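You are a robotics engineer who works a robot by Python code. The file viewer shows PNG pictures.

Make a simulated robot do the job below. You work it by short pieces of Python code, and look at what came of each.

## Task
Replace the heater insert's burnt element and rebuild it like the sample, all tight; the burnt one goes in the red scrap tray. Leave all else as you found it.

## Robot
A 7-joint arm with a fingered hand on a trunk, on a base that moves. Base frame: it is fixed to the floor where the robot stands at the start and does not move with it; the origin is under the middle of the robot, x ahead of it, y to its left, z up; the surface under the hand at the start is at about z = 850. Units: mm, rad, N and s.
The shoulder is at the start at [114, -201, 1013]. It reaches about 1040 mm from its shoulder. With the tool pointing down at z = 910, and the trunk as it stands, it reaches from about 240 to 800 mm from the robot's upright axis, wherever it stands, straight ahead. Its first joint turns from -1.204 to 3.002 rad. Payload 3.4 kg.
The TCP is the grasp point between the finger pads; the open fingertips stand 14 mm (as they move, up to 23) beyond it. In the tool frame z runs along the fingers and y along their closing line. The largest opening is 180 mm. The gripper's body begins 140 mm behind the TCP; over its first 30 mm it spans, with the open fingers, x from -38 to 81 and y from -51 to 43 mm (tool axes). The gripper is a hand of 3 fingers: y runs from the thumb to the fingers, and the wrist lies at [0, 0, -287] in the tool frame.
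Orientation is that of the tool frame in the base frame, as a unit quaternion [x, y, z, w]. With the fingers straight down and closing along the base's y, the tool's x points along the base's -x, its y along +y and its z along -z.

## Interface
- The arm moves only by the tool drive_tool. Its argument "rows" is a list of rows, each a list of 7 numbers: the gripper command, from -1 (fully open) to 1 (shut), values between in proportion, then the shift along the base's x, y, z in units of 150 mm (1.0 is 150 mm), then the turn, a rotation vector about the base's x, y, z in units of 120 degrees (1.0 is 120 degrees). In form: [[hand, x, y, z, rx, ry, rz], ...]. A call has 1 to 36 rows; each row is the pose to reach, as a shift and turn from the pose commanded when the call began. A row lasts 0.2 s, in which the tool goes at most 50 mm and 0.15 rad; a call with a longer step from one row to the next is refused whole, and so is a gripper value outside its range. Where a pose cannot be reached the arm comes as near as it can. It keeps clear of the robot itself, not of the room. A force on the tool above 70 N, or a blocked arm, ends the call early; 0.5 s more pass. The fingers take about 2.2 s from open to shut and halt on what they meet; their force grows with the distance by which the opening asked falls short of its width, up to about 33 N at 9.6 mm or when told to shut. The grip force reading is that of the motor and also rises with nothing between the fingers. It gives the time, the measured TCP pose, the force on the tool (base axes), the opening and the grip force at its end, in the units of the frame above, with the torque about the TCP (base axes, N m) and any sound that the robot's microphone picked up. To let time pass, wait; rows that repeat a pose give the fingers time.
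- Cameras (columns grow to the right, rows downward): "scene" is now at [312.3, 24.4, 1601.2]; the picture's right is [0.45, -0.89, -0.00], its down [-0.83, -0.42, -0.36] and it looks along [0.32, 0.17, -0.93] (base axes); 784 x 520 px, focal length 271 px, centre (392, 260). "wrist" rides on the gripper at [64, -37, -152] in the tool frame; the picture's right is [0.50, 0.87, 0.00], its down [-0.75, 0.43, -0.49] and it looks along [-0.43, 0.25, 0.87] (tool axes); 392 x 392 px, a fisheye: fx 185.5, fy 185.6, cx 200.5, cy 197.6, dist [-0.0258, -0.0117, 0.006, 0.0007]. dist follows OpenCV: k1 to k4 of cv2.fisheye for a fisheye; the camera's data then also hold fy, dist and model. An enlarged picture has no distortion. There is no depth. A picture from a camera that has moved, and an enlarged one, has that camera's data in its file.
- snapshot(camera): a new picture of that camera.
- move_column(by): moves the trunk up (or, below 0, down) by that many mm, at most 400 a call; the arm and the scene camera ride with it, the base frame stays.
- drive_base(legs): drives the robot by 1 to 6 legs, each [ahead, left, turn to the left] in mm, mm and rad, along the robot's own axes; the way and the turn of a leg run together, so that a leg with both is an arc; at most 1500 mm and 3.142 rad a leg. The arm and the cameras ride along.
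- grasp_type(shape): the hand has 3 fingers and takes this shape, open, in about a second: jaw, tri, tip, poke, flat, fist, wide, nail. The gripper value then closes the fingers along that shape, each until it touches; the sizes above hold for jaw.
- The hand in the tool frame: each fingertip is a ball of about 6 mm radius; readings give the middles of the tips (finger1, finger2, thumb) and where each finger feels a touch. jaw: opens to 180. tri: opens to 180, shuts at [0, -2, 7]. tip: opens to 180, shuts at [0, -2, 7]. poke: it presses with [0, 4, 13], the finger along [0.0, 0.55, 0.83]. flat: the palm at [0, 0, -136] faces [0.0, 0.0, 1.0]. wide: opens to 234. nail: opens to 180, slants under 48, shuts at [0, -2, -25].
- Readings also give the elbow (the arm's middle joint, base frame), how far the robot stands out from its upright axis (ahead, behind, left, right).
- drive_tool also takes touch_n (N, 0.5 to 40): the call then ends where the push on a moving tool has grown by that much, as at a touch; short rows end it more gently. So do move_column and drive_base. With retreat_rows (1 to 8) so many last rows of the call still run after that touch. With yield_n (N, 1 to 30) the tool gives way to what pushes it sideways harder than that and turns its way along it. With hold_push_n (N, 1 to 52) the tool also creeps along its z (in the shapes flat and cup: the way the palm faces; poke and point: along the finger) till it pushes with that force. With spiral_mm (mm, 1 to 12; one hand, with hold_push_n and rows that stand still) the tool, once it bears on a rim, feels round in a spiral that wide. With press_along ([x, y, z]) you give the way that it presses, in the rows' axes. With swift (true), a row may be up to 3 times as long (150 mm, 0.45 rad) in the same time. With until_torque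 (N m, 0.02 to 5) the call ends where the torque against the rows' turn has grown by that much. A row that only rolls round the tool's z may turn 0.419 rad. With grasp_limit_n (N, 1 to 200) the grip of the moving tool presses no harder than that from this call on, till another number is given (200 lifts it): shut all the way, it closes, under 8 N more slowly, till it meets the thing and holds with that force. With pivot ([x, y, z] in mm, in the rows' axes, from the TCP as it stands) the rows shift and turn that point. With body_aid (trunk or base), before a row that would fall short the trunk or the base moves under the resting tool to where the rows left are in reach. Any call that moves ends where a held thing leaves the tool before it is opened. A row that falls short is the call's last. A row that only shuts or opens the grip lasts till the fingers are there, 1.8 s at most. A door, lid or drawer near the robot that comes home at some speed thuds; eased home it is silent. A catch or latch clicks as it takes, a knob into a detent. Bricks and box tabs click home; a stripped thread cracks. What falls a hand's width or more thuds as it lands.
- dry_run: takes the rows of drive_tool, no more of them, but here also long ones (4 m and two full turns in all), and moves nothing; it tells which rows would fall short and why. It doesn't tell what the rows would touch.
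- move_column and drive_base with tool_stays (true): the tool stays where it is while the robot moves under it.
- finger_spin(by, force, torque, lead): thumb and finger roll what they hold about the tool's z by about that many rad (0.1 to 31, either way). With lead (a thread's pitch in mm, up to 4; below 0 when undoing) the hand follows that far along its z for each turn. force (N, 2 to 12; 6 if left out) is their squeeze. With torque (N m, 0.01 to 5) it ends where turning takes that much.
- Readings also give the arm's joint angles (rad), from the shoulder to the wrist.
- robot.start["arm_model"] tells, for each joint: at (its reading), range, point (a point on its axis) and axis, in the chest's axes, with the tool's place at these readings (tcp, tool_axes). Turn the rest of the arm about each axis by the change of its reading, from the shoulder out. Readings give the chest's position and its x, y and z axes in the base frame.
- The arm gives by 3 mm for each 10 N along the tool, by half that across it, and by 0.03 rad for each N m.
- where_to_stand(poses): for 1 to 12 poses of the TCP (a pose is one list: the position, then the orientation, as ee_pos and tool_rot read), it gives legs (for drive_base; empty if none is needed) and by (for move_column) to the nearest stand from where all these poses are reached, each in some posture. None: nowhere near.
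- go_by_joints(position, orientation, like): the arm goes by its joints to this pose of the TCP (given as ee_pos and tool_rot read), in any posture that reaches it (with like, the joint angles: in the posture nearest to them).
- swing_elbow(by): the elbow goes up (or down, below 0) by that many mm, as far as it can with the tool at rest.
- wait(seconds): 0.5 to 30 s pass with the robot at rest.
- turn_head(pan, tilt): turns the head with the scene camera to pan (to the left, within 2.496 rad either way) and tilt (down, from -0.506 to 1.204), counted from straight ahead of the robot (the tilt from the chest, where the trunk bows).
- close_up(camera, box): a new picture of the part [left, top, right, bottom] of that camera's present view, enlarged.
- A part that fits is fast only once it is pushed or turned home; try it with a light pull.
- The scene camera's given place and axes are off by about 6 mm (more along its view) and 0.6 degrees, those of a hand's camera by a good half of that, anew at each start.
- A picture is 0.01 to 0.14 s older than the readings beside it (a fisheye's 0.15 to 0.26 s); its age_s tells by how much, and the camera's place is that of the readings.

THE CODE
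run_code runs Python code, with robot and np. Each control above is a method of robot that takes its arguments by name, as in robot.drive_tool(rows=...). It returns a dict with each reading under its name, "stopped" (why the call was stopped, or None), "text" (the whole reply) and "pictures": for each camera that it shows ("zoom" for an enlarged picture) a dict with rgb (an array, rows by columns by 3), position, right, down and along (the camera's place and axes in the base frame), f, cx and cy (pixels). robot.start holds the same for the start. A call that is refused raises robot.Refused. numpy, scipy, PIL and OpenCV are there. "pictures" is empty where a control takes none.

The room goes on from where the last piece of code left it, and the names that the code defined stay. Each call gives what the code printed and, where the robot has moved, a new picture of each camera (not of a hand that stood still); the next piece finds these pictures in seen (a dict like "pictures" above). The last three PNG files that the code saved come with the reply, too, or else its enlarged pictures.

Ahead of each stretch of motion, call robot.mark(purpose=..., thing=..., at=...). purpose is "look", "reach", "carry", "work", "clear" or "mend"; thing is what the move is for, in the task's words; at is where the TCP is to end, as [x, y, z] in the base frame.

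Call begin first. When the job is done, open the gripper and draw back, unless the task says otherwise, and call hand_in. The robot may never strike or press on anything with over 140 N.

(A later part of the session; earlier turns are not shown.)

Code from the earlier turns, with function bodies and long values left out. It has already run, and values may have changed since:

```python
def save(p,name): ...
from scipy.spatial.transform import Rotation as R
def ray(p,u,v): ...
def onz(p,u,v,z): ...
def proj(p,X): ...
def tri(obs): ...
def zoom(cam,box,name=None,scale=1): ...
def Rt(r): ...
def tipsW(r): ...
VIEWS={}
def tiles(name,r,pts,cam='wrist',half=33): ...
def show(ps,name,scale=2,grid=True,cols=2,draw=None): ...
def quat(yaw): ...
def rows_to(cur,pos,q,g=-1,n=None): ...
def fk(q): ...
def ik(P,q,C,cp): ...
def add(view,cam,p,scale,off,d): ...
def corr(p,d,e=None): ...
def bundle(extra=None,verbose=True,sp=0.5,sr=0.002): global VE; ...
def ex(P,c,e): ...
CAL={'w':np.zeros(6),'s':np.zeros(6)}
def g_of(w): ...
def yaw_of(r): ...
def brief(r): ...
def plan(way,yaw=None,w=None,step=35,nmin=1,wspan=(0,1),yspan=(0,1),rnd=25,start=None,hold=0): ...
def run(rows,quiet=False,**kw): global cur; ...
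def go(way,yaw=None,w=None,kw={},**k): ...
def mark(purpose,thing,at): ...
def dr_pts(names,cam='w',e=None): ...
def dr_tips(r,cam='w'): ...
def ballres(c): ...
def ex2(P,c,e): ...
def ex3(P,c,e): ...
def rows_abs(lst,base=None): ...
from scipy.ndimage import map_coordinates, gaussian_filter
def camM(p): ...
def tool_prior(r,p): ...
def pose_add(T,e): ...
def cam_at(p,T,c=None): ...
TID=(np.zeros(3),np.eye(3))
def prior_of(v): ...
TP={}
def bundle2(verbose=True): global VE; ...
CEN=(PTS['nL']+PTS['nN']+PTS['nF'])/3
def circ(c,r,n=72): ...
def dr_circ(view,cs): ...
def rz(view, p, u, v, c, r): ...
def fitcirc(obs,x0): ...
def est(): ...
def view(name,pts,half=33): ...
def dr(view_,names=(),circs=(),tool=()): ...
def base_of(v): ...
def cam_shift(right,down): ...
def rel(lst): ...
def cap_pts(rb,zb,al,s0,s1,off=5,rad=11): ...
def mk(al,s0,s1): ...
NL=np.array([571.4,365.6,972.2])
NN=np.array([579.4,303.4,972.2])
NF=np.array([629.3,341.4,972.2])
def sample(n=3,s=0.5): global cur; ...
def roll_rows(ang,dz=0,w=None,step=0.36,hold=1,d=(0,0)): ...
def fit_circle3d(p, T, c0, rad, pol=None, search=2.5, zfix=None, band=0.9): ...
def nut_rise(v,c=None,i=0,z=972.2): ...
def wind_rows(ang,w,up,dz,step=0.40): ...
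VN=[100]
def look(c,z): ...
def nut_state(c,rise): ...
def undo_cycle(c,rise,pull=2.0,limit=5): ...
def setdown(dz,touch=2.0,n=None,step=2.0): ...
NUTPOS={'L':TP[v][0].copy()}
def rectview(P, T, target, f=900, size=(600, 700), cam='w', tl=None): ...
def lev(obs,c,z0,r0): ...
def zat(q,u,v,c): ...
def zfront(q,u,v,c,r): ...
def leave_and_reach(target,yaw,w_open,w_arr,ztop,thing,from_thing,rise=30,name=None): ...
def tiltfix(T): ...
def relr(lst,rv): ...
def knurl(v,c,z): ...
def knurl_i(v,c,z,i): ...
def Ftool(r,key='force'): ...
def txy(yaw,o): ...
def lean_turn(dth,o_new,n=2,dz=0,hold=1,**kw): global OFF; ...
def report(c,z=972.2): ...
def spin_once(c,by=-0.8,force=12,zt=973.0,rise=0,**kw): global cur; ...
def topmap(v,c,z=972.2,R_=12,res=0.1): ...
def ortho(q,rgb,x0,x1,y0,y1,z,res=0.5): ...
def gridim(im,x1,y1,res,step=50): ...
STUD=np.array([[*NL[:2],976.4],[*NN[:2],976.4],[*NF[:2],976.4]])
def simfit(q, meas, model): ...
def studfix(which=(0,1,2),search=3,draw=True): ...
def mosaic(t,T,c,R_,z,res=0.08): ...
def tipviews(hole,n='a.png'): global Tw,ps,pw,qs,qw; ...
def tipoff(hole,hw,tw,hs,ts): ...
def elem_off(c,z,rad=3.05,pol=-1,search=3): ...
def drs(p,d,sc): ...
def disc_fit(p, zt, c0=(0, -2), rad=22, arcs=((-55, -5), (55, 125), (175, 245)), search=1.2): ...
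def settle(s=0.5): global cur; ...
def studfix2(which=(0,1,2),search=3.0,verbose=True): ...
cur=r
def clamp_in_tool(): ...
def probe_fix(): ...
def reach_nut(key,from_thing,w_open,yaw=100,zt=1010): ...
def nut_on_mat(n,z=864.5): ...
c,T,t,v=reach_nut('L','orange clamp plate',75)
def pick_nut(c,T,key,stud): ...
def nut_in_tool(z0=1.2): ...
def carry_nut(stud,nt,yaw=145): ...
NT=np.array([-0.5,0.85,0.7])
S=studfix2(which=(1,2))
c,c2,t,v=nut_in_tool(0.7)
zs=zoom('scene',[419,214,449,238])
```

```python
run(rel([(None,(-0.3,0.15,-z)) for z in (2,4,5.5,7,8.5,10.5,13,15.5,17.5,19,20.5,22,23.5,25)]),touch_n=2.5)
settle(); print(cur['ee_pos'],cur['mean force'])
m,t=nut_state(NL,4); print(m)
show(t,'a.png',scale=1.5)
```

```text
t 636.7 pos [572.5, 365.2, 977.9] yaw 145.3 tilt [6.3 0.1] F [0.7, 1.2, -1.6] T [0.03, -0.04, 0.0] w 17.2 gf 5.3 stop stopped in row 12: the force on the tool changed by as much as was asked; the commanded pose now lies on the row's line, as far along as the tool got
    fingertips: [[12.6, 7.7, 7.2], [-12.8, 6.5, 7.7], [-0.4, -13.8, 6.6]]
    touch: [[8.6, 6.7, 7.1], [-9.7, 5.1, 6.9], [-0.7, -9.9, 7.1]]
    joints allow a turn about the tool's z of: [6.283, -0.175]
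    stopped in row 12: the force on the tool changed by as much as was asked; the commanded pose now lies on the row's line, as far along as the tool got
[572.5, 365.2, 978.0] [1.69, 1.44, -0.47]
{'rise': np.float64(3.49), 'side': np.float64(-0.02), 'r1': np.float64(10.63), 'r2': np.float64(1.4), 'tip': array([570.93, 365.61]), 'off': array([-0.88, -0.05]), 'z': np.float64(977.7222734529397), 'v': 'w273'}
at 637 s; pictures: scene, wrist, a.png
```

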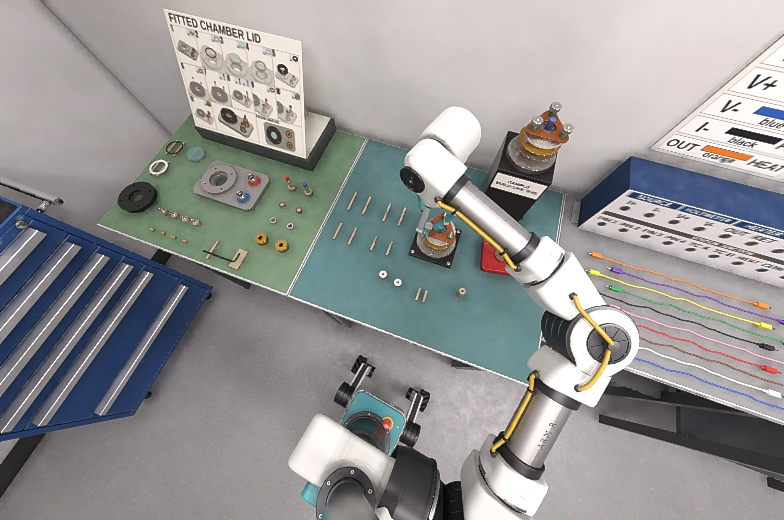

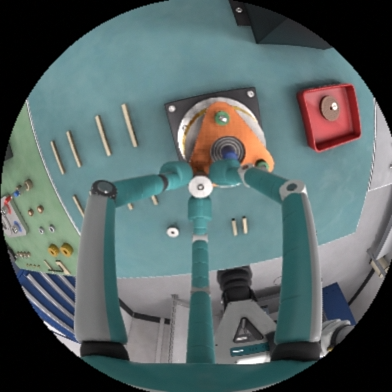

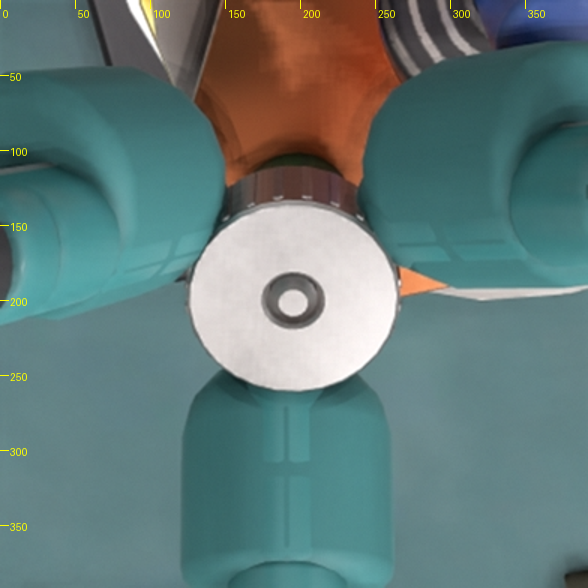

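```python
mark('work','nut L',[*NL[:2],973])
run(roll_rows(np.radians(-310),-2.0,w=14,d=(-0.6,0),hold=2),until_torque=0.15)
m,t=nut_state(NL,2.9); print(m)
show(t,'a.png',scale=1.5)
```

```text
t 641.4 pos [573.7, 366.3, 976.4] yaw -164.9 tilt [-0.5  4. ] F [-1.3, 2.3, 0.3] T [0.0, 0.01, 0.03] w 18.6 gf 3.7 stop None
    mean force: [-1.14, 0.85, 0.55]
    fingertips: [[12.6, 7.7, 7.2], [-13.1, 6.7, 6.9], [-0.4, -13.8, 6.6]]
    touch: [[8.3, 6.9, 7.2], [-10.1, 5.1, 6.2], [-0.8, -10.0, 7.5]]
    joints allow a turn about the tool's z of: [0.873, -5.585]
{'rise': np.float64(2.9), 'side': np.float64(0.0), 'r1': np.float64(10.8), 'r2': np.float64(1.4), 'tip': array([571.4, 365.6]), 'off': array([-0.7 , -0.35]), 'z': np.float64(976.0755094211426), 'v': 'w274'}
at 641 s; pictures: scene, wrist, a.png
```

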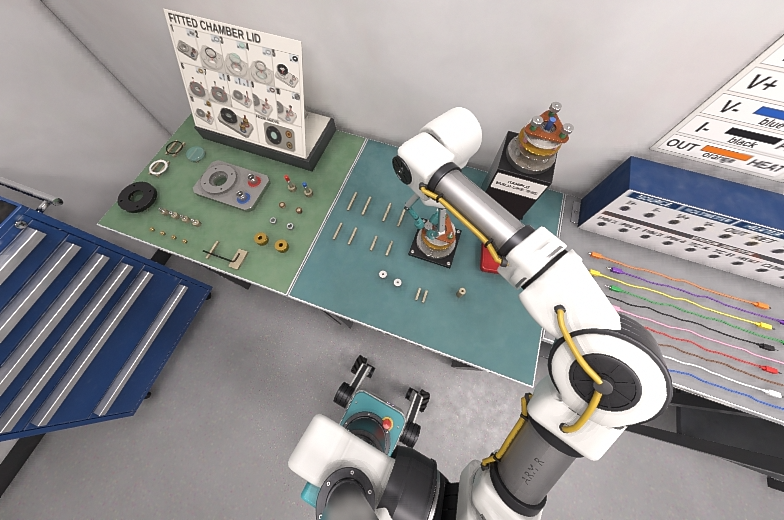

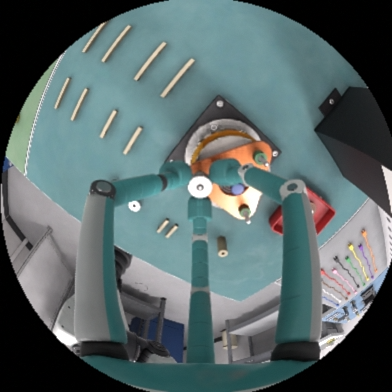

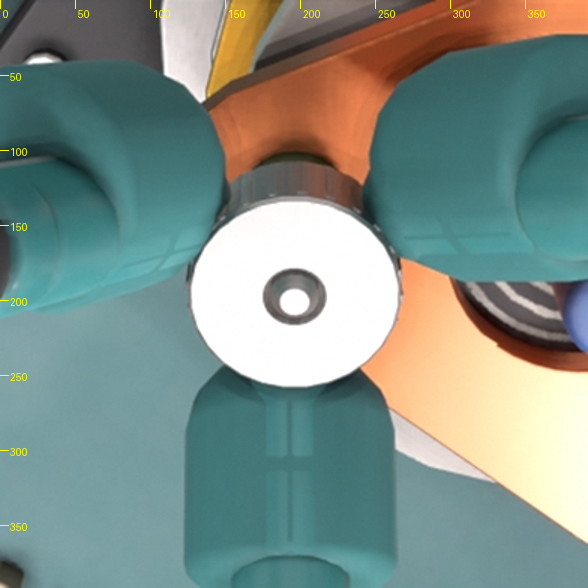

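```python
def edge_circle(p,T,c,rad,sign,search=0.6,it=2):
    from scipy.optimize import least_squares
    q=cam_at(p,T); g=gaussian_filter(p['rgb'].astype(float).mean(2),0.7); c=np.array(c,float); a=np.linspace(0,2*np.pi,48,endpoint=False); U=np.stack([np.cos(a),np.sin(a),0*a],1)
    for k in range(it):
        rr=np.arange(rad-search,rad+search,.04); u=proj(q,(c+U[:,None,:]*rr[None,:,None]).reshape(-1,3))-.5
        I=map_coordinates(g,[u[:,1],u[:,0]],order=1).reshape(len(a),-1); G=np.gradient(I,axis=1); G=np.abs(G) if sign==0 else sign*G
        m=G.max(1); w=np.maximum(G-0.6*m[:,None],0); re=(w*rr).sum(1)/np.maximum(w.sum(1),1e-9); ok=m>0.25*np.median(m); P=(c+U*re[:,None])[ok,:2]
        o=least_squares(lambda x:np.hypot(*(P-x[:2]).T)-x[2],[*c[:2],rad],loss='soft_l1',f_scale=.05); c[:2]=o.x[:2]
    return c,o.x[2],np.median(np.abs(o.fun))
def rise2(v,c,rise):
    p=VIEWS[v]['tiles'][0]; T=TP[v]; z=972.2+rise
    top,r1,_=fit_circle3d(p,T,[*c[:2],z],10.8,search=2.5); top,r1,e1=edge_circle(p,T,top,10.8,0,search=.7)
    tip,r2,_=fit_circle3d(p,T,[*top[:2],976.3],1.45,pol=1,search=1.5); tip,r2,e2=edge_circle(p,T,tip,1.5,-1,search=.5)
    q=cam_at(p,T); dirc=top-q['position']; k=np.linalg.norm(dirc[:2])/-dirc[2]; e=dirc[:2]/np.linalg.norm(dirc[:2]); off=top[:2]-tip[:2]
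    ax=T[0]+T[1][:,2]*(T[0][2]-966-rise)
    return dict(rise=round(float(rise+(off@e)/k),2),side=round(float(off@[-e[1],e[0]]),2),r=(round(float(r1),2),round(float(r2),2)),e=(round(float(e1),2),round(float(e2),2)),off=(tip[:2]-ax[:2]).round(2),z=round(float(T[0][2]),1),v=v)
for v_,c_,r_ in (('w273',NL,3.7),('w274',NL,2.9),('w177',NF,0),('w182',NF,0),('w185',NF,0),('w150',NN,0),('w160',NN,0)): print(rise2(v_,c_,r_))
def nstate(c,rise):
    v,t=look(c,972.2+rise); return rise2(v,c,rise),t
def do_cycle(c,rise,ang=310,tq=0.12,limit=5):
    # wind the open hand back to +145 deg, grip, and screw clockwise
    z=est()['ee_pos'][2]; y0=yaw_of(cur)
    run(wind_rows(np.radians(145)-y0,27,0.5,973.2+rise-z),quiet=True)
    m,t=nstate(c,rise); print('  open:',m,'yaw %.0f'%np.degrees(yaw_of(cur)))
    if np.linalg.norm(m['off'])>2.5 or abs(m['rise']-rise)>1.5: return None,t
    d=np.r_[m['off']*0.6,0]
    rows=rel([(14,d)]); rr=roll_rows(np.radians(-ang),-ang/360,w=14,hold=2)
    for r_ in rr: r_[1]+=d[0]/150; r_[2]+=d[1]/150
    run(rows+rows+rr,grasp_limit_n=limit,until_torque=tq,quiet=True)
    m,t=nstate(c,max(rise-ang/360,0)); print('  end:',m,'yaw %.0f'%np.degrees(yaw_of(cur)),'F',cur['force'],'Tz',cur['wrist_torque'][2],'gf',cur['gripper_force'],'w',cur['width'],cur['stopped'],[l for l in cur['text'].split('\n') if 'heard' in l])
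    return m,t
m,t=do_cycle(NL,2.9); ts=t
if m is not None and cur['stopped'] is None:
    m,t=do_cycle(NL,2.05); ts=ts+t
show(ts,'a.png',scale=1.5,cols=3)
```

```text
{'rise': 3.55, 'side': 0.01, 'r': (10.71, 1.52), 'e': (0.02, 0.01), 'off': array([-0.97,  0.02]), 'z': 977.7, 'v': 'w273'}
{'rise': 2.88, 'side': 0.0, 'r': (10.69, 1.52), 'e': (0.03, 0.01), 'off': array([-0.59, -0.29]), 'z': 976.1, 'v': 'w274'}
{'rise': -0.28, 'side': -0.11, 'r': (10.95, 1.49), 'e': (0.11, 0.01), 'off': array([0.62, 0.44]), 'z': 974.0, 'v': 'w177'}
{'rise': 0.17, 'side': 0.04, 'r': (10.77, 1.49), 'e': (0.1, 0.0), 'off': array([0.19, 0.23]), 'z': 973.5, 'v': 'w182'}
{'rise': 0.22, 'side': -0.0, 'r': (10.9, 1.49), 'e': (0.14, 0.01), 'off': array([ 0.11, -0.08]), 'z': 973.7, 'v': 'w185'}
{'rise': 0.35, 'side': 0.04, 'r': (10.89, 1.49), 'e': (0.09, 0.01), 'off': array([1.97, 3.36]), 'z': 972.7, 'v': 'w150'}
{'rise': 0.71, 'side': -0.02, 'r': (10.68, 1.49), 'e': (0.04, 0.01), 'off': array([-1.1 , -0.16]), 'z': 972.1, 'v': 'w160'}
  open: {'rise': 2.87, 'side': 0.01, 'r': (10.57, 1.49), 'e': (0.03, 0.01), 'off': array([ 1.97, -0.  ]), 'z': 973.9, 'v': 'w275'} yaw 145
  end: {'rise': 2.2, 'side': 0.01, 'r': (10.73, 1.52), 'e': (0.02, 0.01), 'off': array([-1.4 ,  0.52]), 'z': 974.6, 'v': 'w276'} yaw -165 F [-2.2, -1.2, 0.4] Tz -0.02 gf 4.5 w 20.3 None []
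  open: {'rise': 2.16, 'side': 0.03, 'r': (10.72, 1.51), 'e': (0.03, 0.01), 'off': array([-1.13, -0.72]), 'z': 974.9, 'v': 'w277'} yaw 145
  end: {'rise': 1.51, 'side': 0.01, 'r': (10.74, 1.51), 'e': (0.03, 0.01), 'off': array([0.01, 0.12]), 'z': 974.7, 'v': 'w278'} yaw -165 F [-0.2, 2.1, -0.1] Tz 0.03 gf 5.2 w 17.3 None []
at 660 s; pictures: scene, wrist, a.png
```

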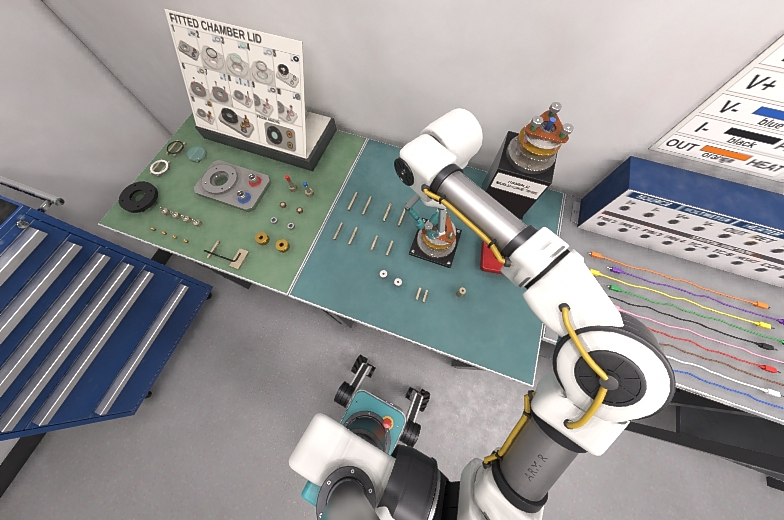

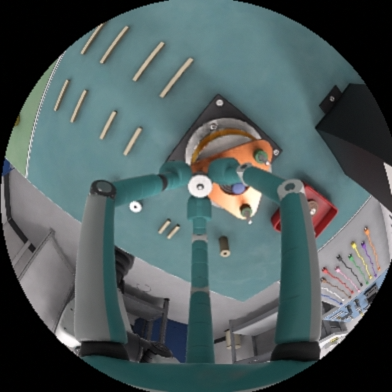

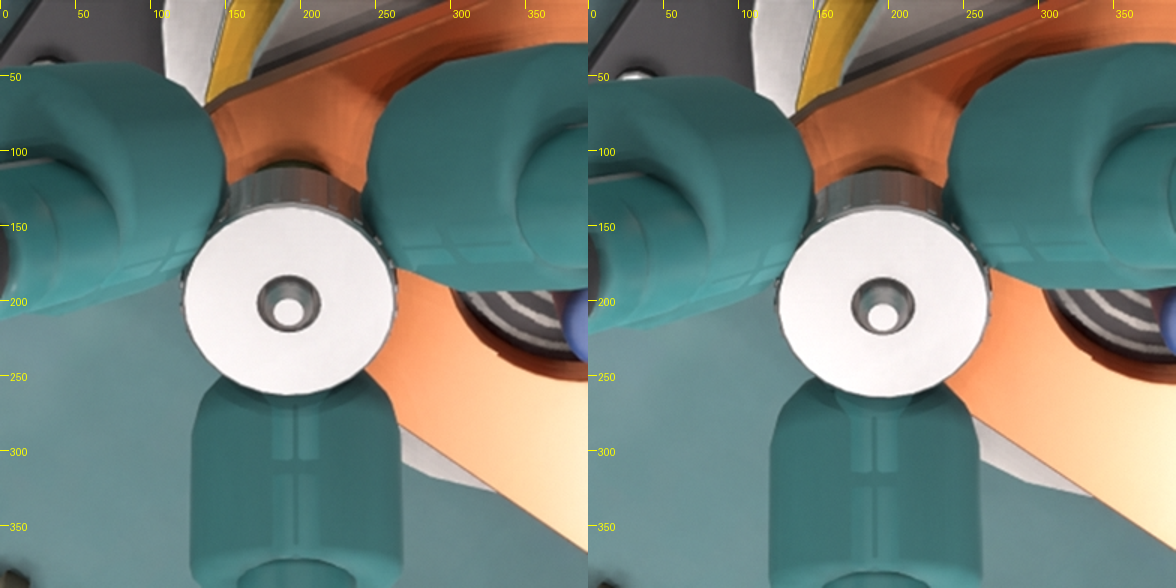

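```python
m,t=do_cycle(NL,1.4,tq=0.10,limit=7); ts=t
if m is not None and cur['stopped'] is None:
    m,t=do_cycle(NL,0.7,tq=0.10,limit=7); ts=ts+t
print(cur['fingertips'])
show(ts,'a.png',scale=1.5,cols=3)
```

```text
open: {'rise': 1.48, 'side': 0.03, 'r': (10.72, 1.5), 'e': (0.04, 0.01), 'off': array([-0.47,  0.09]), 'z': 974.4, 'v': 'w279'} yaw 145
  end: {'rise': 0.91, 'side': 0.01, 'r': (10.72, 1.5), 'e': (0.02, 0.01), 'off': array([-0.29,  0.11]), 'z': 973.3, 'v': 'w280'} yaw -165 F [0.9, 1.8, 0.0] Tz 0.03 gf 5.4 w 18.0 None []
  open: {'rise': 0.77, 'side': 0.04, 'r': (10.72, 1.49), 'e': (0.04, 0.01), 'off': array([0.47, 0.15]), 'z': 973.7, 'v': 'w281'} yaw 145
  end: {'rise': 0.22, 'side': 0.02, 'r': (10.72, 1.5), 'e': (0.02, 0.01), 'off': array([-0.71,  0.07]), 'z': 973.1, 'v': 'w282'} yaw -165 F [1.3, 0.3, 0.3] Tz 0.01 gf 4.7 w 17.9 None []
[[13.1, 7.3, 7.0], [-12.8, 8.2, 7.2], [0.3, -13.8, 7.0]]
at 680 s; pictures: scene, wrist, a.png
```

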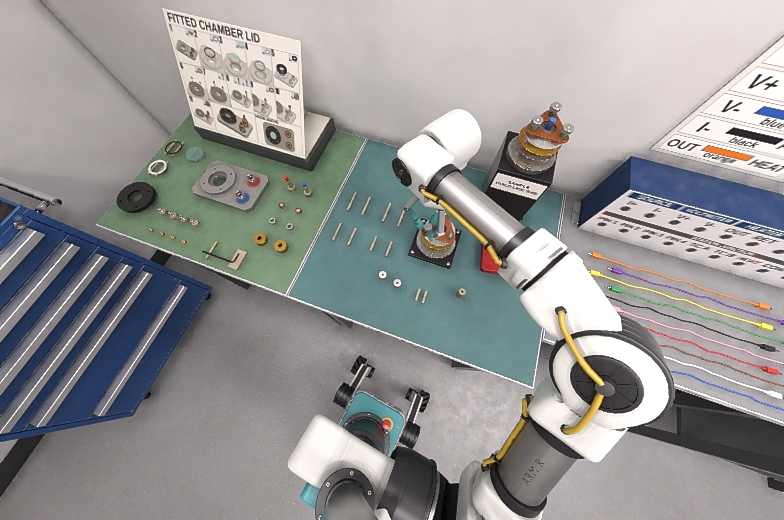

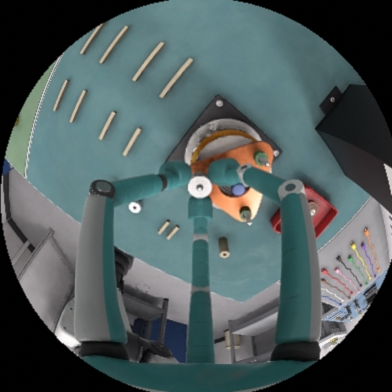

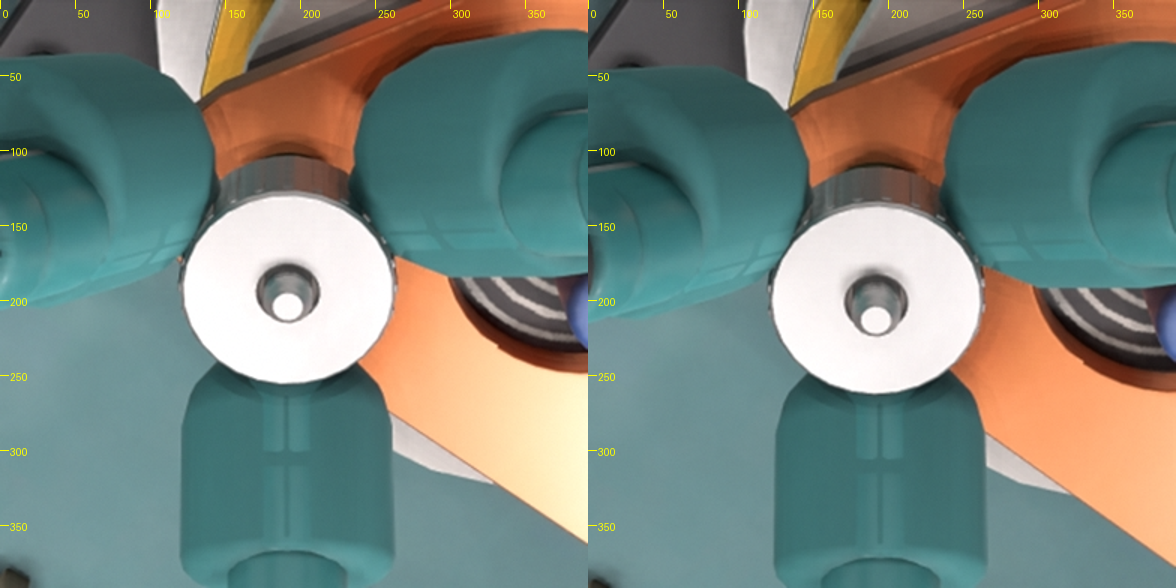

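```python
m,t=do_cycle(NL,0.2,tq=0.09,limit=7)
print(cur['fingertips'],cur['wrist_torque'])
show(t,'a.png',scale=1.5,cols=3)
for k in VIEWS:
    r=VIEWS[k]['r']
    if 12<r['t']<135 and k in TP and np.hypot(*(np.array(r['ee_pos'][:2])-NL[:2]))<3 and r['ee_pos'][2]<977:
        try: print(r['t'],'yaw %.0f'%np.degrees(yaw_of(r)),rise2(k,NL,0))
        except Exception as e: pass
```

```text
open: {'rise': 0.16, 'side': 0.03, 'r': (10.7, 1.5), 'e': (0.03, 0.01), 'off': array([-0.43,  0.54]), 'z': 972.8, 'v': 'w283'} yaw 145
  end: {'rise': -0.43, 'side': 0.03, 'r': (10.64, 1.51), 'e': (0.03, 0.01), 'off': array([-0.01,  0.97]), 'z': 971.6, 'v': 'w284'} yaw -165 F [-0.5, -2.3, 0.6] Tz 0.03 gf 6.8 w 19.5 None []
[[12.1, 7.3, 7.0], [-12.0, 6.4, 6.5], [0.3, -15.0, 6.4]] [-0.03, 0.03, 0.03]
12.9 yaw -23 {'rise': -0.12, 'side': 0.02, 'r': (10.8, 1.58), 'e': (0.13, 0.06), 'off': array([0.58, 0.25]), 'z': 973.3, 'v': 'w5'}
103.7 yaw -143 {'rise': 0.49, 'side': -0.01, 'r': (10.63, 1.48), 'e': (0.04, 0.01), 'off': array([0.45, 0.59]), 'z': 974.6, 'v': 'w28'}
106.2 yaw -143 {'rise': 0.46, 'side': 0.06, 'r': (10.74, 1.51), 'e': (0.2, 0.01), 'off': array([-0.85, -0.13]), 'z': 975.1, 'v': 'w29'}
109.2 yaw -143 {'rise': 0.36, 'side': -0.02, 'r': (10.69, 1.51), 'e': (0.04, 0.01), 'off': array([-0.45,  0.14]), 'z': 976.9, 'v': 'w30'}
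113.6 yaw -143 {'rise': 0.44, 'side': 0.0, 'r': (10.67, 1.49), 'e': (0.03, 0.01), 'off': array([-0.49, -0.38]), 'z': 972.4, 'v': 'w31'}
117.4 yaw 97 {'rise': 0.51, 'side': 0.01, 'r': (10.79, 1.52), 'e': (0.03, 0.01), 'off': array([-0.04, -0.25]), 'z': 972.0, 'v': 'w32'}
118.7 yaw 145 {'rise': 0.55, 'side': 0.0, 'r': (10.75, 1.49), 'e': (0.03, 0.01), 'off': array([ 0.3 , -0.81]), 'z': 973.0, 'v': 'w33'}
124.9 yaw -143 {'rise': 0.58, 'side': 0.01, 'r': (10.78, 1.5), 'e': (0.03, 0.01), 'off': array([-0.02, -0.73]), 'z': 972.9, 'v': 'w34'}
128.0 yaw -110 {'rise': 0.64, 'side': 0.03, 'r': (10.68, 1.49), 'e': (0.03, 0.01), 'off': array([0.2 , 0.19]), 'z': 971.3, 'v': 'w35'}
131.8 yaw 145 {'rise': 1.09, 'side': 0.01, 'r': (10.77, 1.5), 'e': (0.04, 0.01), 'off': array([-0.53, -0.02]), 'z': 973.2, 'v': 'w36'}
133.4 yaw 145 {'rise': 1.14, 'side': 0.03, 'r': (10.78, 1.49), 'e': (0.03, 0.01), 'off': array([-0.23, -0.2 ]), 'z': 973.3, 'v': 'w37'}
134.3 yaw 145 {'rise': 1.08, 'side': 0.01, 'r': (10.81, 1.5), 'e': (0.03, 0.01), 'off': array([-0.77, -0.27]), 'z': 975.2, 'v': 'w38'}
Traceback (most recent call last):
  File "code188", line 5, in <module>
    r=VIEWS[k]['r']
      ~~~~~~~~^^^^^
KeyError: 'r'
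at 690 s; pictures: scene, wrist, a.png
```

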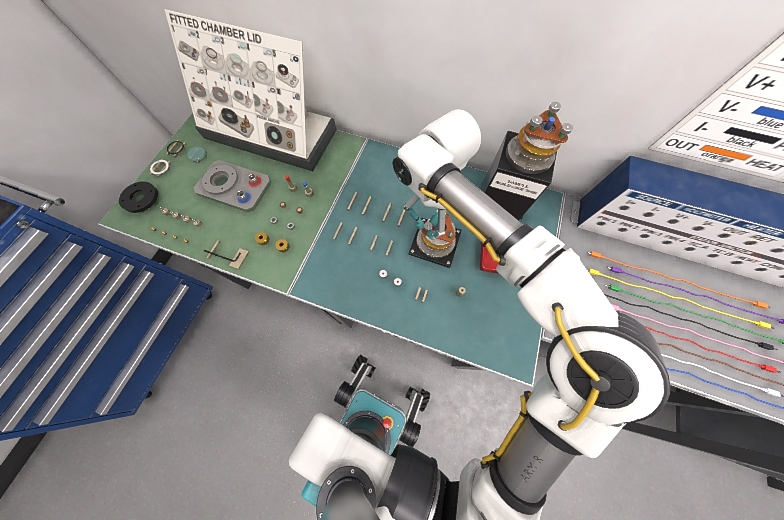

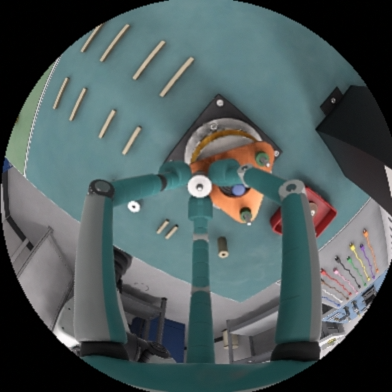

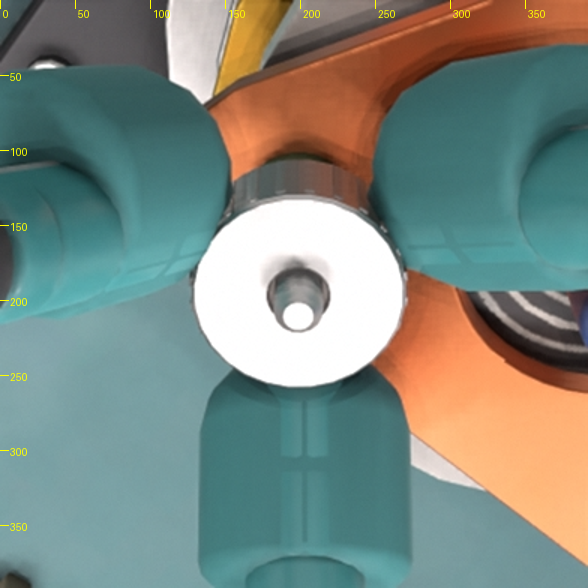

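```python
S=studfix2(which=(1,2)); v=S['v']; t=view(v+'b',[np.array([*c_[:2],958]) for c_ in (NN,NF,CEN)]); TP[v+'b']=(S['pos'],TP[v+'b'][1]); Tm=TP[v+'b']
zs=zoom('scene',[419,214,459,250]); q=corr(zs,CAL['s'])
show(t,'a.png',scale=1.5,cols=3,draw=dr(v+'b',[],[(np.array([*c_[:2],958.5]),6.45) for c_ in (NN,NF)]+[(np.array([*CEN[:2],949.5]),17.7)]+[(s_,1.45) for s_ in STUD]))
show([zs],'b.png',scale=1.5,draw=lambda p,d,sc:[d.ellipse([u[0]-1,u[1]-1,u[0]+1,u[1]+1],fill='red') for c_,r_ in [(np.array([*NN[:2],958.5]),6.45),(np.array([*NF[:2],958.5]),6.45),(STUD[1],1.45),(STUD[2],1.45)] for u in proj(q,circ(c_,r_,24))*sc])
```

```text
tool at [571.99 365.31 971.83] rel CEN [-21.36  28.57] dyaw 0.52 score 60 prior [571.7 364.3 971.6]
at 690 s; pictures: a.png, b.png
```

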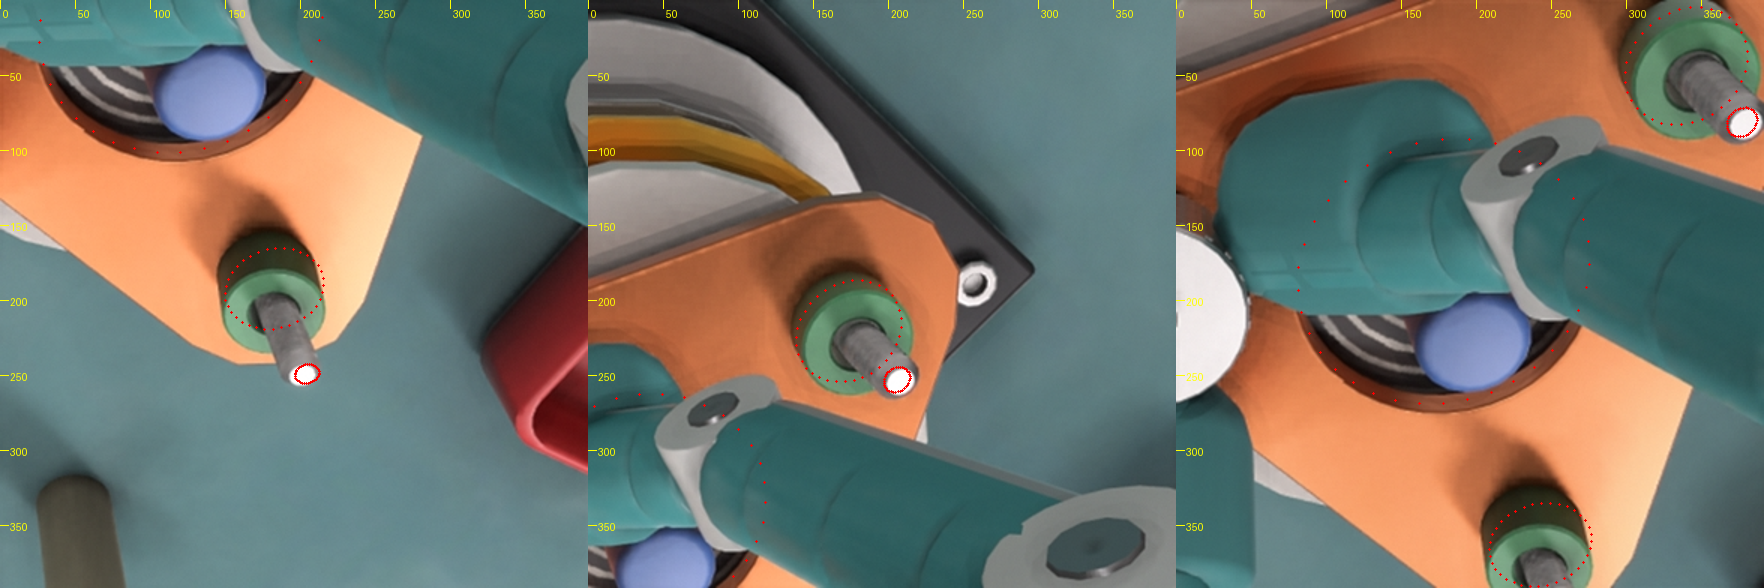

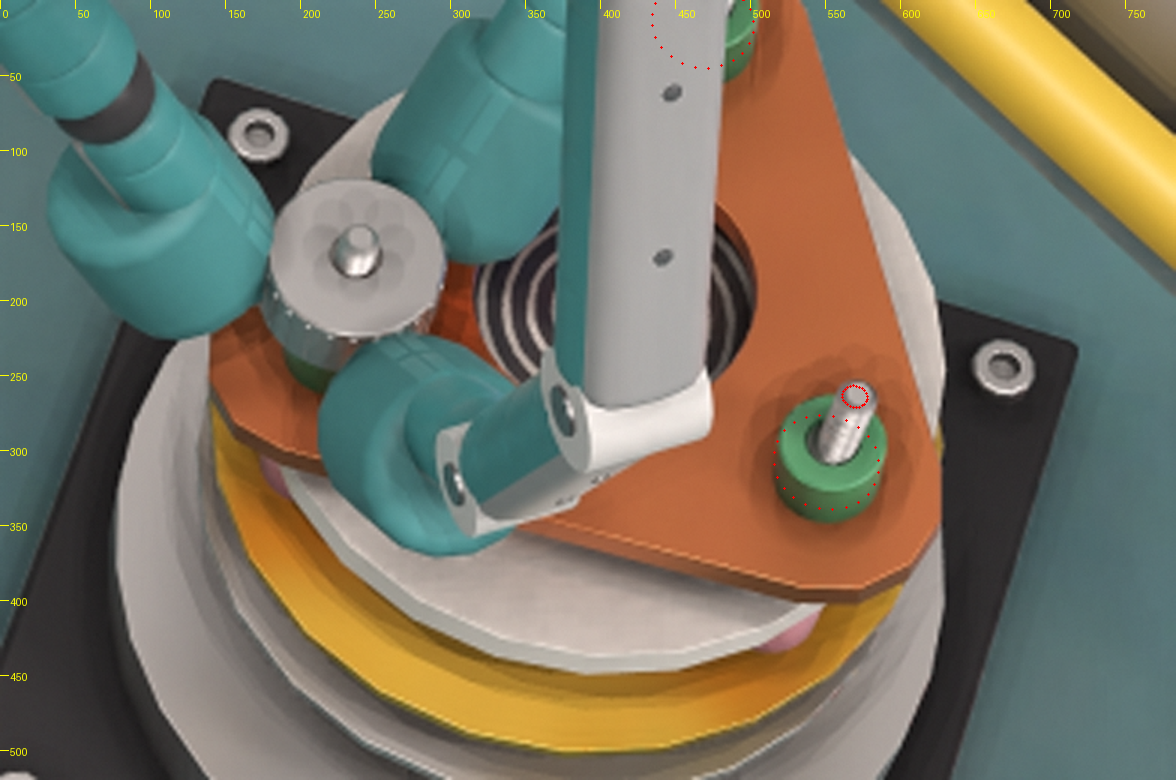

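```python
mark('mend','nut L',[*NL[:2],973])
run(roll_rows(np.radians(310),0.9,w=14,hold=2,d=(0,0.4)),quiet=True)
m,t=nstate(NL,0.3); print(m,cur['wrist_torque'],cur['force'])
def spacer_levels(which):
    cs=[(NL,NN,NF)[i] for i in which]
    S=studfix2(which=which,verbose=False); v=S['v']; t=view(v+'b',[np.array([*c_[:2],962]) for c_ in cs]); T=TP[v+'b']; out=[]
    for p,c_ in zip(t,cs):
        tip,_,_=fit_circle3d(p,T,[*(np.array(c_[:2])-(S['pos']-S['T'][0])[:2]),976.4],1.45,pol=1,search=.75); q=cam_at(p,T); dirc=tip-q['position']; k=np.linalg.norm(dirc[:2])/(q['position'][2]-959); e=dirc[:2]/np.linalg.norm(dirc[:2])
        top,r_,_=fit_circle3d(p,T,[*tip[:2],959],6.45,search=2.0); out.append(top); print('   spacer top z %.2f'%(959+((top-tip)[:2]@e)/k),'side %.2f'%((top-tip)[:2]@[-e[1],e[0]]),'k %.2f'%k,'r %.2f'%r_)
    return t,v+'b',out
t2,v2,o2=spacer_levels((1,2))
show(t2+t,'a.png',scale=1.5,cols=3,draw=dr(v2,[],[(c_,6.45) for c_ in o2]))
```

```text
{'rise': 0.19, 'side': 0.04, 'r': (10.7, 1.5), 'e': (0.03, 0.01), 'off': array([0.25, 0.91]), 'z': 973.1, 'v': 'w286'} [0.0, 0.02, -0.04] [-3.4, -2.2, -0.4]
   spacer top z 953.45 side 2.37 k 0.52 r 5.99
   spacer top z 961.61 side 0.00 k 0.14 r 6.63
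at 694 s; pictures: scene, wrist, a.png
```

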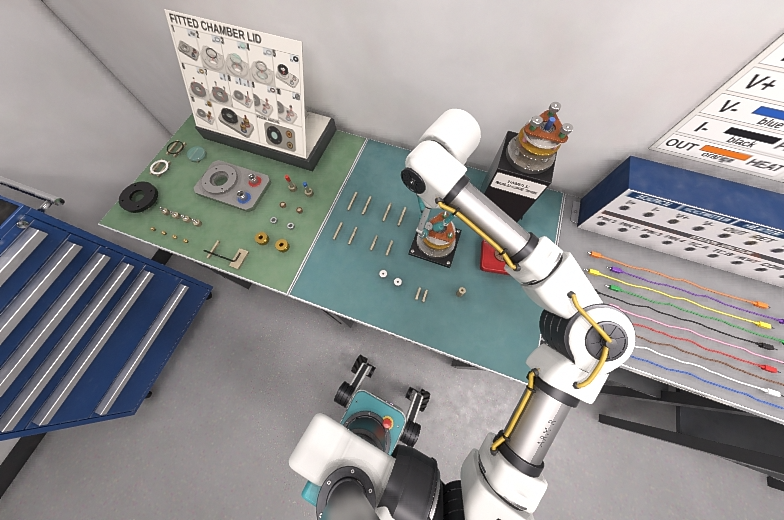

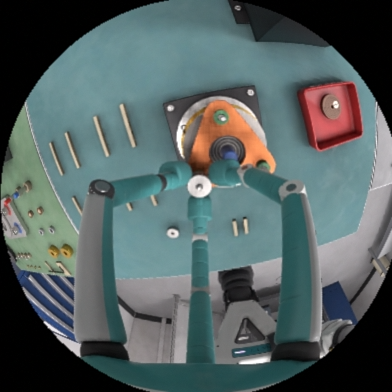

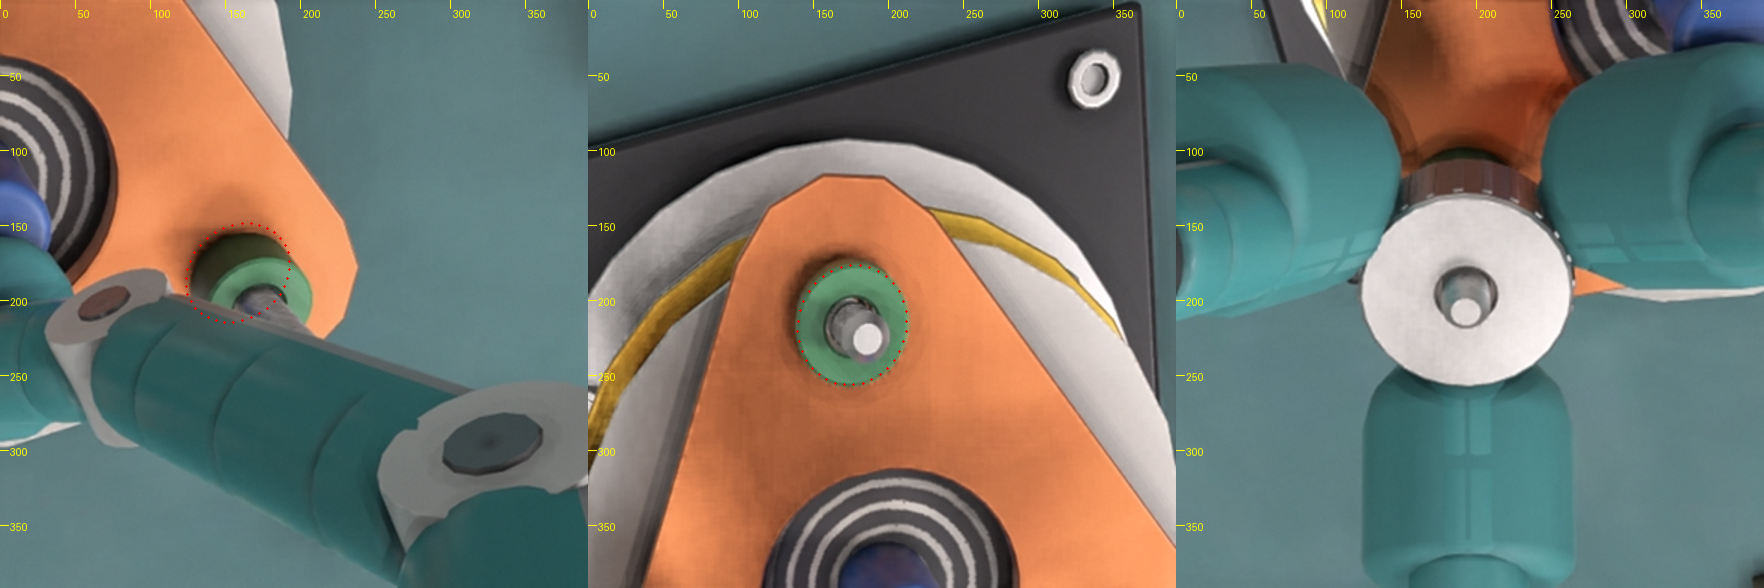

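```python
for nm,c_,t0,t1 in (('N',NN,190,337),('F',NF,388,430)):
    last=None
    for k in VIEWS:
        if 'r' not in VIEWS[k] or k not in TP: continue
        r=VIEWS[k]['r']
        if t0<r['t']<t1 and r['t']!=last and np.hypot(*(np.array(r['ee_pos'][:2])-c_[:2]))<5 and r['ee_pos'][2]<985:
            last=r['t']
            try: m=rise2(k,c_,0.3); print(nm,r['t'],'yaw %.0f'%np.degrees(yaw_of(r)),m['rise'],m['side'],m['r'],m['e'])
            except Exception as e: pass
```

```text
N 192.6 yaw -143 0.64 0.04 (10.58, 1.48) (0.02, 0.01)
N 195.1 yaw -143 0.71 0.06 (10.69, 1.49) (0.03, 0.01)
N 196.3 yaw -133 0.7 0.04 (10.74, 1.5) (0.03, 0.01)
N 197.5 yaw -123 0.72 0.0 (10.71, 1.51) (0.02, 0.01)
N 198.6 yaw -113 0.69 0.01 (10.66, 1.49) (0.02, 0.01)
N 199.6 yaw -103 0.67 0.01 (10.68, 1.49) (0.03, 0.01)
N 201.0 yaw -93 0.71 0.0 (10.67, 1.49) (0.02, 0.01)
N 202.1 yaw -83 0.66 -0.01 (10.7, 1.48) (0.04, 0.01)
N 203.3 yaw -73 0.65 0.01 (10.72, 1.48) (0.07, 0.01)
N 206.5 yaw 145 0.64 0.07 (10.68, 1.49) (0.03, 0.01)
N 211.3 yaw -165 0.66 0.03 (10.85, 1.53) (0.02, 0.01)
N 216.5 yaw 145 0.67 0.04 (10.72, 1.5) (0.02, 0.01)
N 221.3 yaw -165 0.66 0.03 (10.74, 1.5) (0.03, 0.01)
N 226.5 yaw 145 0.66 0.03 (10.68, 1.49) (0.02, 0.01)
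N 230.9 yaw -143 0.72 0.05 (10.65, 1.52) (0.03, 0.01)
N 233.7 yaw -143 0.75 0.05 (10.73, 1.5) (0.02, 0.01)
N 234.6 yaw -133 0.68 0.03 (10.74, 1.5) (0.03, 0.02)
N 236.0 yaw -122 0.7 -0.01 (10.8, 1.54) (0.02, 0.01)
N 237.3 yaw -113 0.71 0.0 (10.73, 1.53) (0.02, 0.01)
N 244.3 yaw -142 0.69 0.03 (10.62, 1.5) (0.02, 0.01)
N 247.8 yaw -133 0.62 0.03 (10.78, 1.5) (0.04, 0.01)
N 248.7 yaw -125 0.68 -0.0 (10.72, 1.51) (0.02, 0.01)
N 252.5 yaw -143 0.67 0.04 (10.61, 1.49) (0.03, 0.01)
N 259.9 yaw -97 0.69 0.0 (10.62, 1.48) (0.02, 0.01)
N 262.9 yaw -86 0.65 0.0 (10.76, 1.49) (0.04, 0.01)
N 264.1 yaw -75 0.57 -0.06 (10.8, 1.49) (0.1, 0.01)
N 265.1 yaw -64 0.56 -0.01 (10.76, 1.49) (0.1, 0.01)
N 265.9 yaw -55 0.5 0.01 (10.79, 1.49) (0.12, 0.01)
N 266.9 yaw -46 0.26 -0.02 (10.82, 1.48) (0.19, 0.01)
N 268.2 yaw -46 0.2 -0.04 (10.94, 1.49) (0.1, 0.01)
N 275.9 yaw 0 0.2 0.11 (10.9, 1.49) (0.11, 0.01)
N 296.6 yaw 0 0.36 0.04 (10.87, 1.49) (0.09, 0.01)
N 297.6 yaw 0 0.4 0.09 (10.96, 1.51) (0.07, 0.01)
N 298.9 yaw 0 0.3 0.05 (10.86, 1.49) (0.09, 0.01)
N 301.2 yaw 40 0.45 -0.03 (10.8, 1.49) (0.07, 0.01)
N 303.0 yaw 62 0.61 -0.03 (10.74, 1.5) (0.05, 0.01)
N 304.4 yaw 62 0.68 -0.01 (10.76, 1.5) (0.03, 0.01)
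N 306.1 yaw 62 0.66 -0.02 (10.71, 1.5) (0.04, 0.01)
N 306.7 yaw 62 0.71 -0.02 (10.66, 1.49) (0.04, 0.01)
N 321.7 yaw 82 0.84 0.0 (10.75, 1.49) (0.03, 0.02)
N 324.3 yaw 120 0.93 0.01 (10.8, 1.52) (0.02, 0.01)
N 330.4 yaw -164 1.06 0.03 (10.71, 1.5) (0.02, 0.01)
N 335.6 yaw 146 1.64 0.03 (10.83, 1.51) (0.02, 0.01)
F 389.2 yaw -45 -0.35 -0.09 (10.81, 1.47) (0.07, 0.01)
F 390.9 yaw -45 -0.29 -0.11 (10.93, 1.49) (0.1, 0.01)
F 393.8 yaw -9 0.12 0.02 (10.74, 1.49) (0.07, 0.01)
F 395.2 yaw -0 0.39 0.05 (10.71, 1.49) (0.05, 0.01)
F 396.9 yaw -6 0.12 0.05 (10.81, 1.5) (0.12, 0.0)
F 397.5 yaw -6 0.17 0.04 (10.75, 1.49) (0.1, 0.0)
F 414.3 yaw 13 0.19 0.0 (10.89, 1.5) (0.13, 0.01)
F 417.1 yaw 47 0.7 0.0 (10.73, 1.49) (0.06, 0.01)
F 424.0 yaw -165 1.08 0.0 (10.72, 1.49) (0.03, 0.01)
F 429.2 yaw 145 1.7 0.01 (10.81, 1.5) (0.03, 0.01)
at 694 s; pictures: none, as the robot has not moved
```

```python
z=est()['ee_pos'][2]
run(wind_rows(np.radians(-150),27,0.5,973.2-z),quiet=True)
m,t=nstate(NL,0.2); print(m)
if np.linalg.norm(m['off'])<2.5:
    d=np.r_[m['off']*0.6,0]; rows=rel([(14,d)]); rr=roll_rows(np.radians(150),0.5,w=14,hold=2)
    for r_ in rr: r_[1]+=d[0]/150; r_[2]+=d[1]/150
    run(rows+rows+rr,grasp_limit_n=5,quiet=True)
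    m,t=nstate(NL,0.5); print(m,cur['wrist_torque'],cur['force'],np.degrees(yaw_of(cur)))
zs=zoom('scene',[419,214,459,250]); q=corr(zs,CAL['s'])
show([zs],'b.png',scale=1.5,draw=lambda p,d,sc:[d.ellipse([u[0]-1,u[1]-1,u[0]+1,u[1]+1],fill='red') for c_,r_ in [(np.array([*NN[:2],958.5]),6.45),(np.array([*NF[:2],958.5]),6.45),(STUD[1],1.45),(STUD[2],1.45)] for u in proj(q,circ(c_,r_,24))*sc])
```

```text
{'rise': -0.31, 'side': 0.07, 'r': (10.9, 1.49), 'e': (0.12, 0.01), 'off': array([-0.07, -1.14]), 'z': 973.4, 'v': 'w288'}
{'rise': 0.49, 'side': 0.01, 'r': (10.68, 1.49), 'e': (0.03, 0.01), 'off': array([0.04, 0.74]), 'z': 973.9, 'v': 'w289'} [-0.01, 0.0, -0.05] [-2.1, -0.7, -0.1] 144.9430147278015
at 700 s; pictures: scene, wrist, b.png
```

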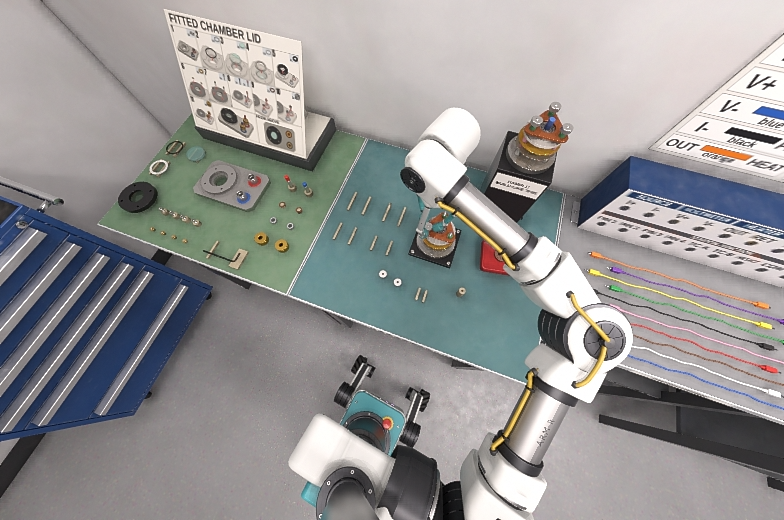

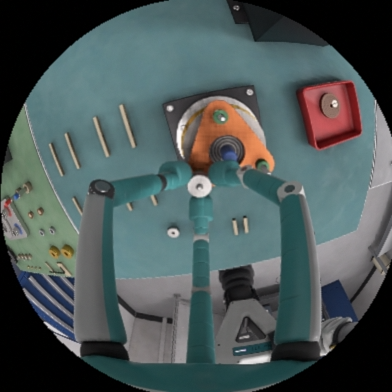

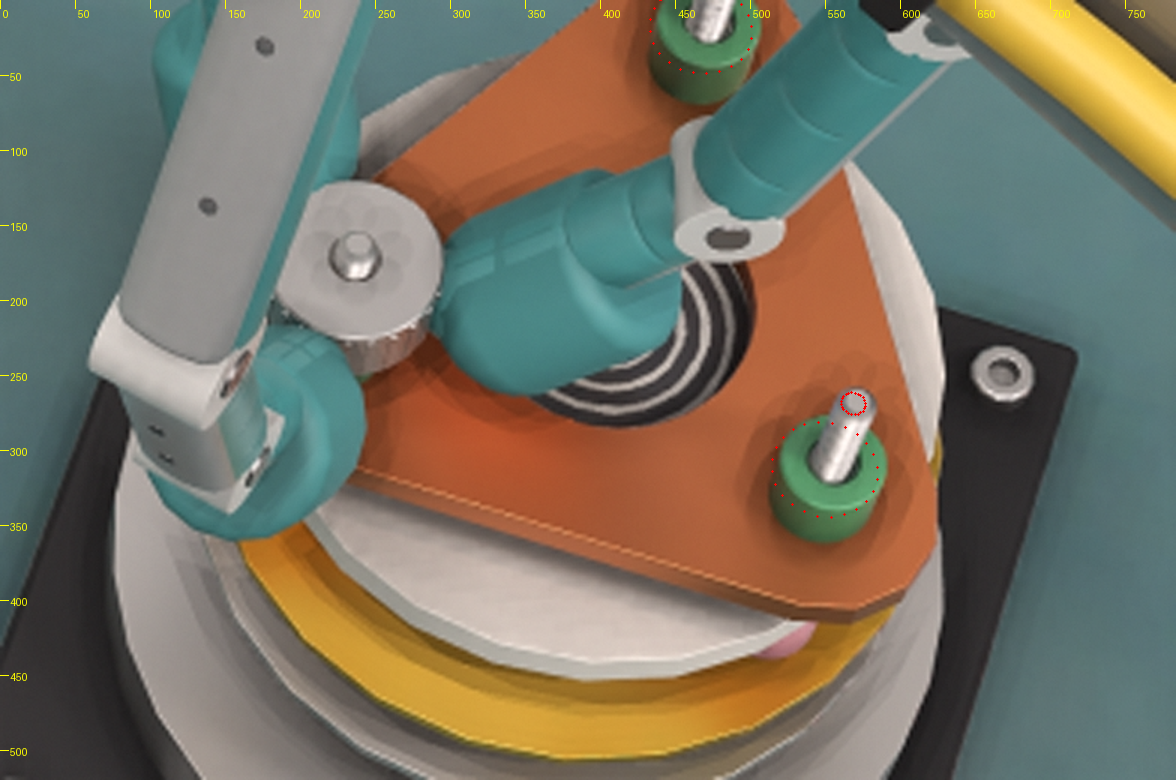

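```python
c,T,t,v=reach_nut('N','nut L',27,yaw=143)
if np.linalg.norm(c[:2]-T[0][:2])<4:
    c,c2,t,v=pick_nut(c,T,'N',NN)
    show(t,'a.png',scale=1.5,draw=dr(v,[],[],[(c,10.8)]))
```

```text
14
t 704.4 pos [427.6, 379.8, 876.5] yaw 143.3 tilt [6.3 0. ] F [-0.3, 0.3, 0.2] T [0.03, 0.01, 0.02] w 34.2 gf 0.1 stop None
    mean force: [-0.23, -0.24, 0.01]
    fingertips: [[19.7, 12.2, 6.6], [-20.1, 11.5, 7.0], [0.3, -23.1, 7.7]]
    joints allow a turn about the tool's z of: [5.76, -0.698]
nut top [427.65 381.31 864.5 ] r 10.80 z by size 864.5 tool [427.7 379.8 876.8]
t 707.1 pos [428.4, 382.5, 864.6] yaw 143.3 tilt [4.4 0.6] F [0.0, 0.2, -1.2] T [0.01, 0.01, 0.0] w 18.7 gf 4.7 stop None
    mean force: [-0.02, -0.41, 0.46]
    fingertips: [[13.5, 8.7, 7.1], [-13.2, 7.9, 7.3], [0.2, -14.2, 6.7]]
    touch: [[10.7, 5.3, 6.7], [-8.4, 6.2, 7.4], [-0.3, -9.8, 6.3]]
    joints allow a turn about the tool's z of: [5.76, -0.698]
nut in tool [0.   0.25 1.2 ] r 10.80 -> by size [0.   0.25 1.2 ] gf 4.8 w 18.7 touch [[9.6, 5.2, 6.6], [-9.0, 5.8, 7.2], [-0.4, -9.9, 7.2]]
at 708 s; pictures: scene, wrist, a.png
```

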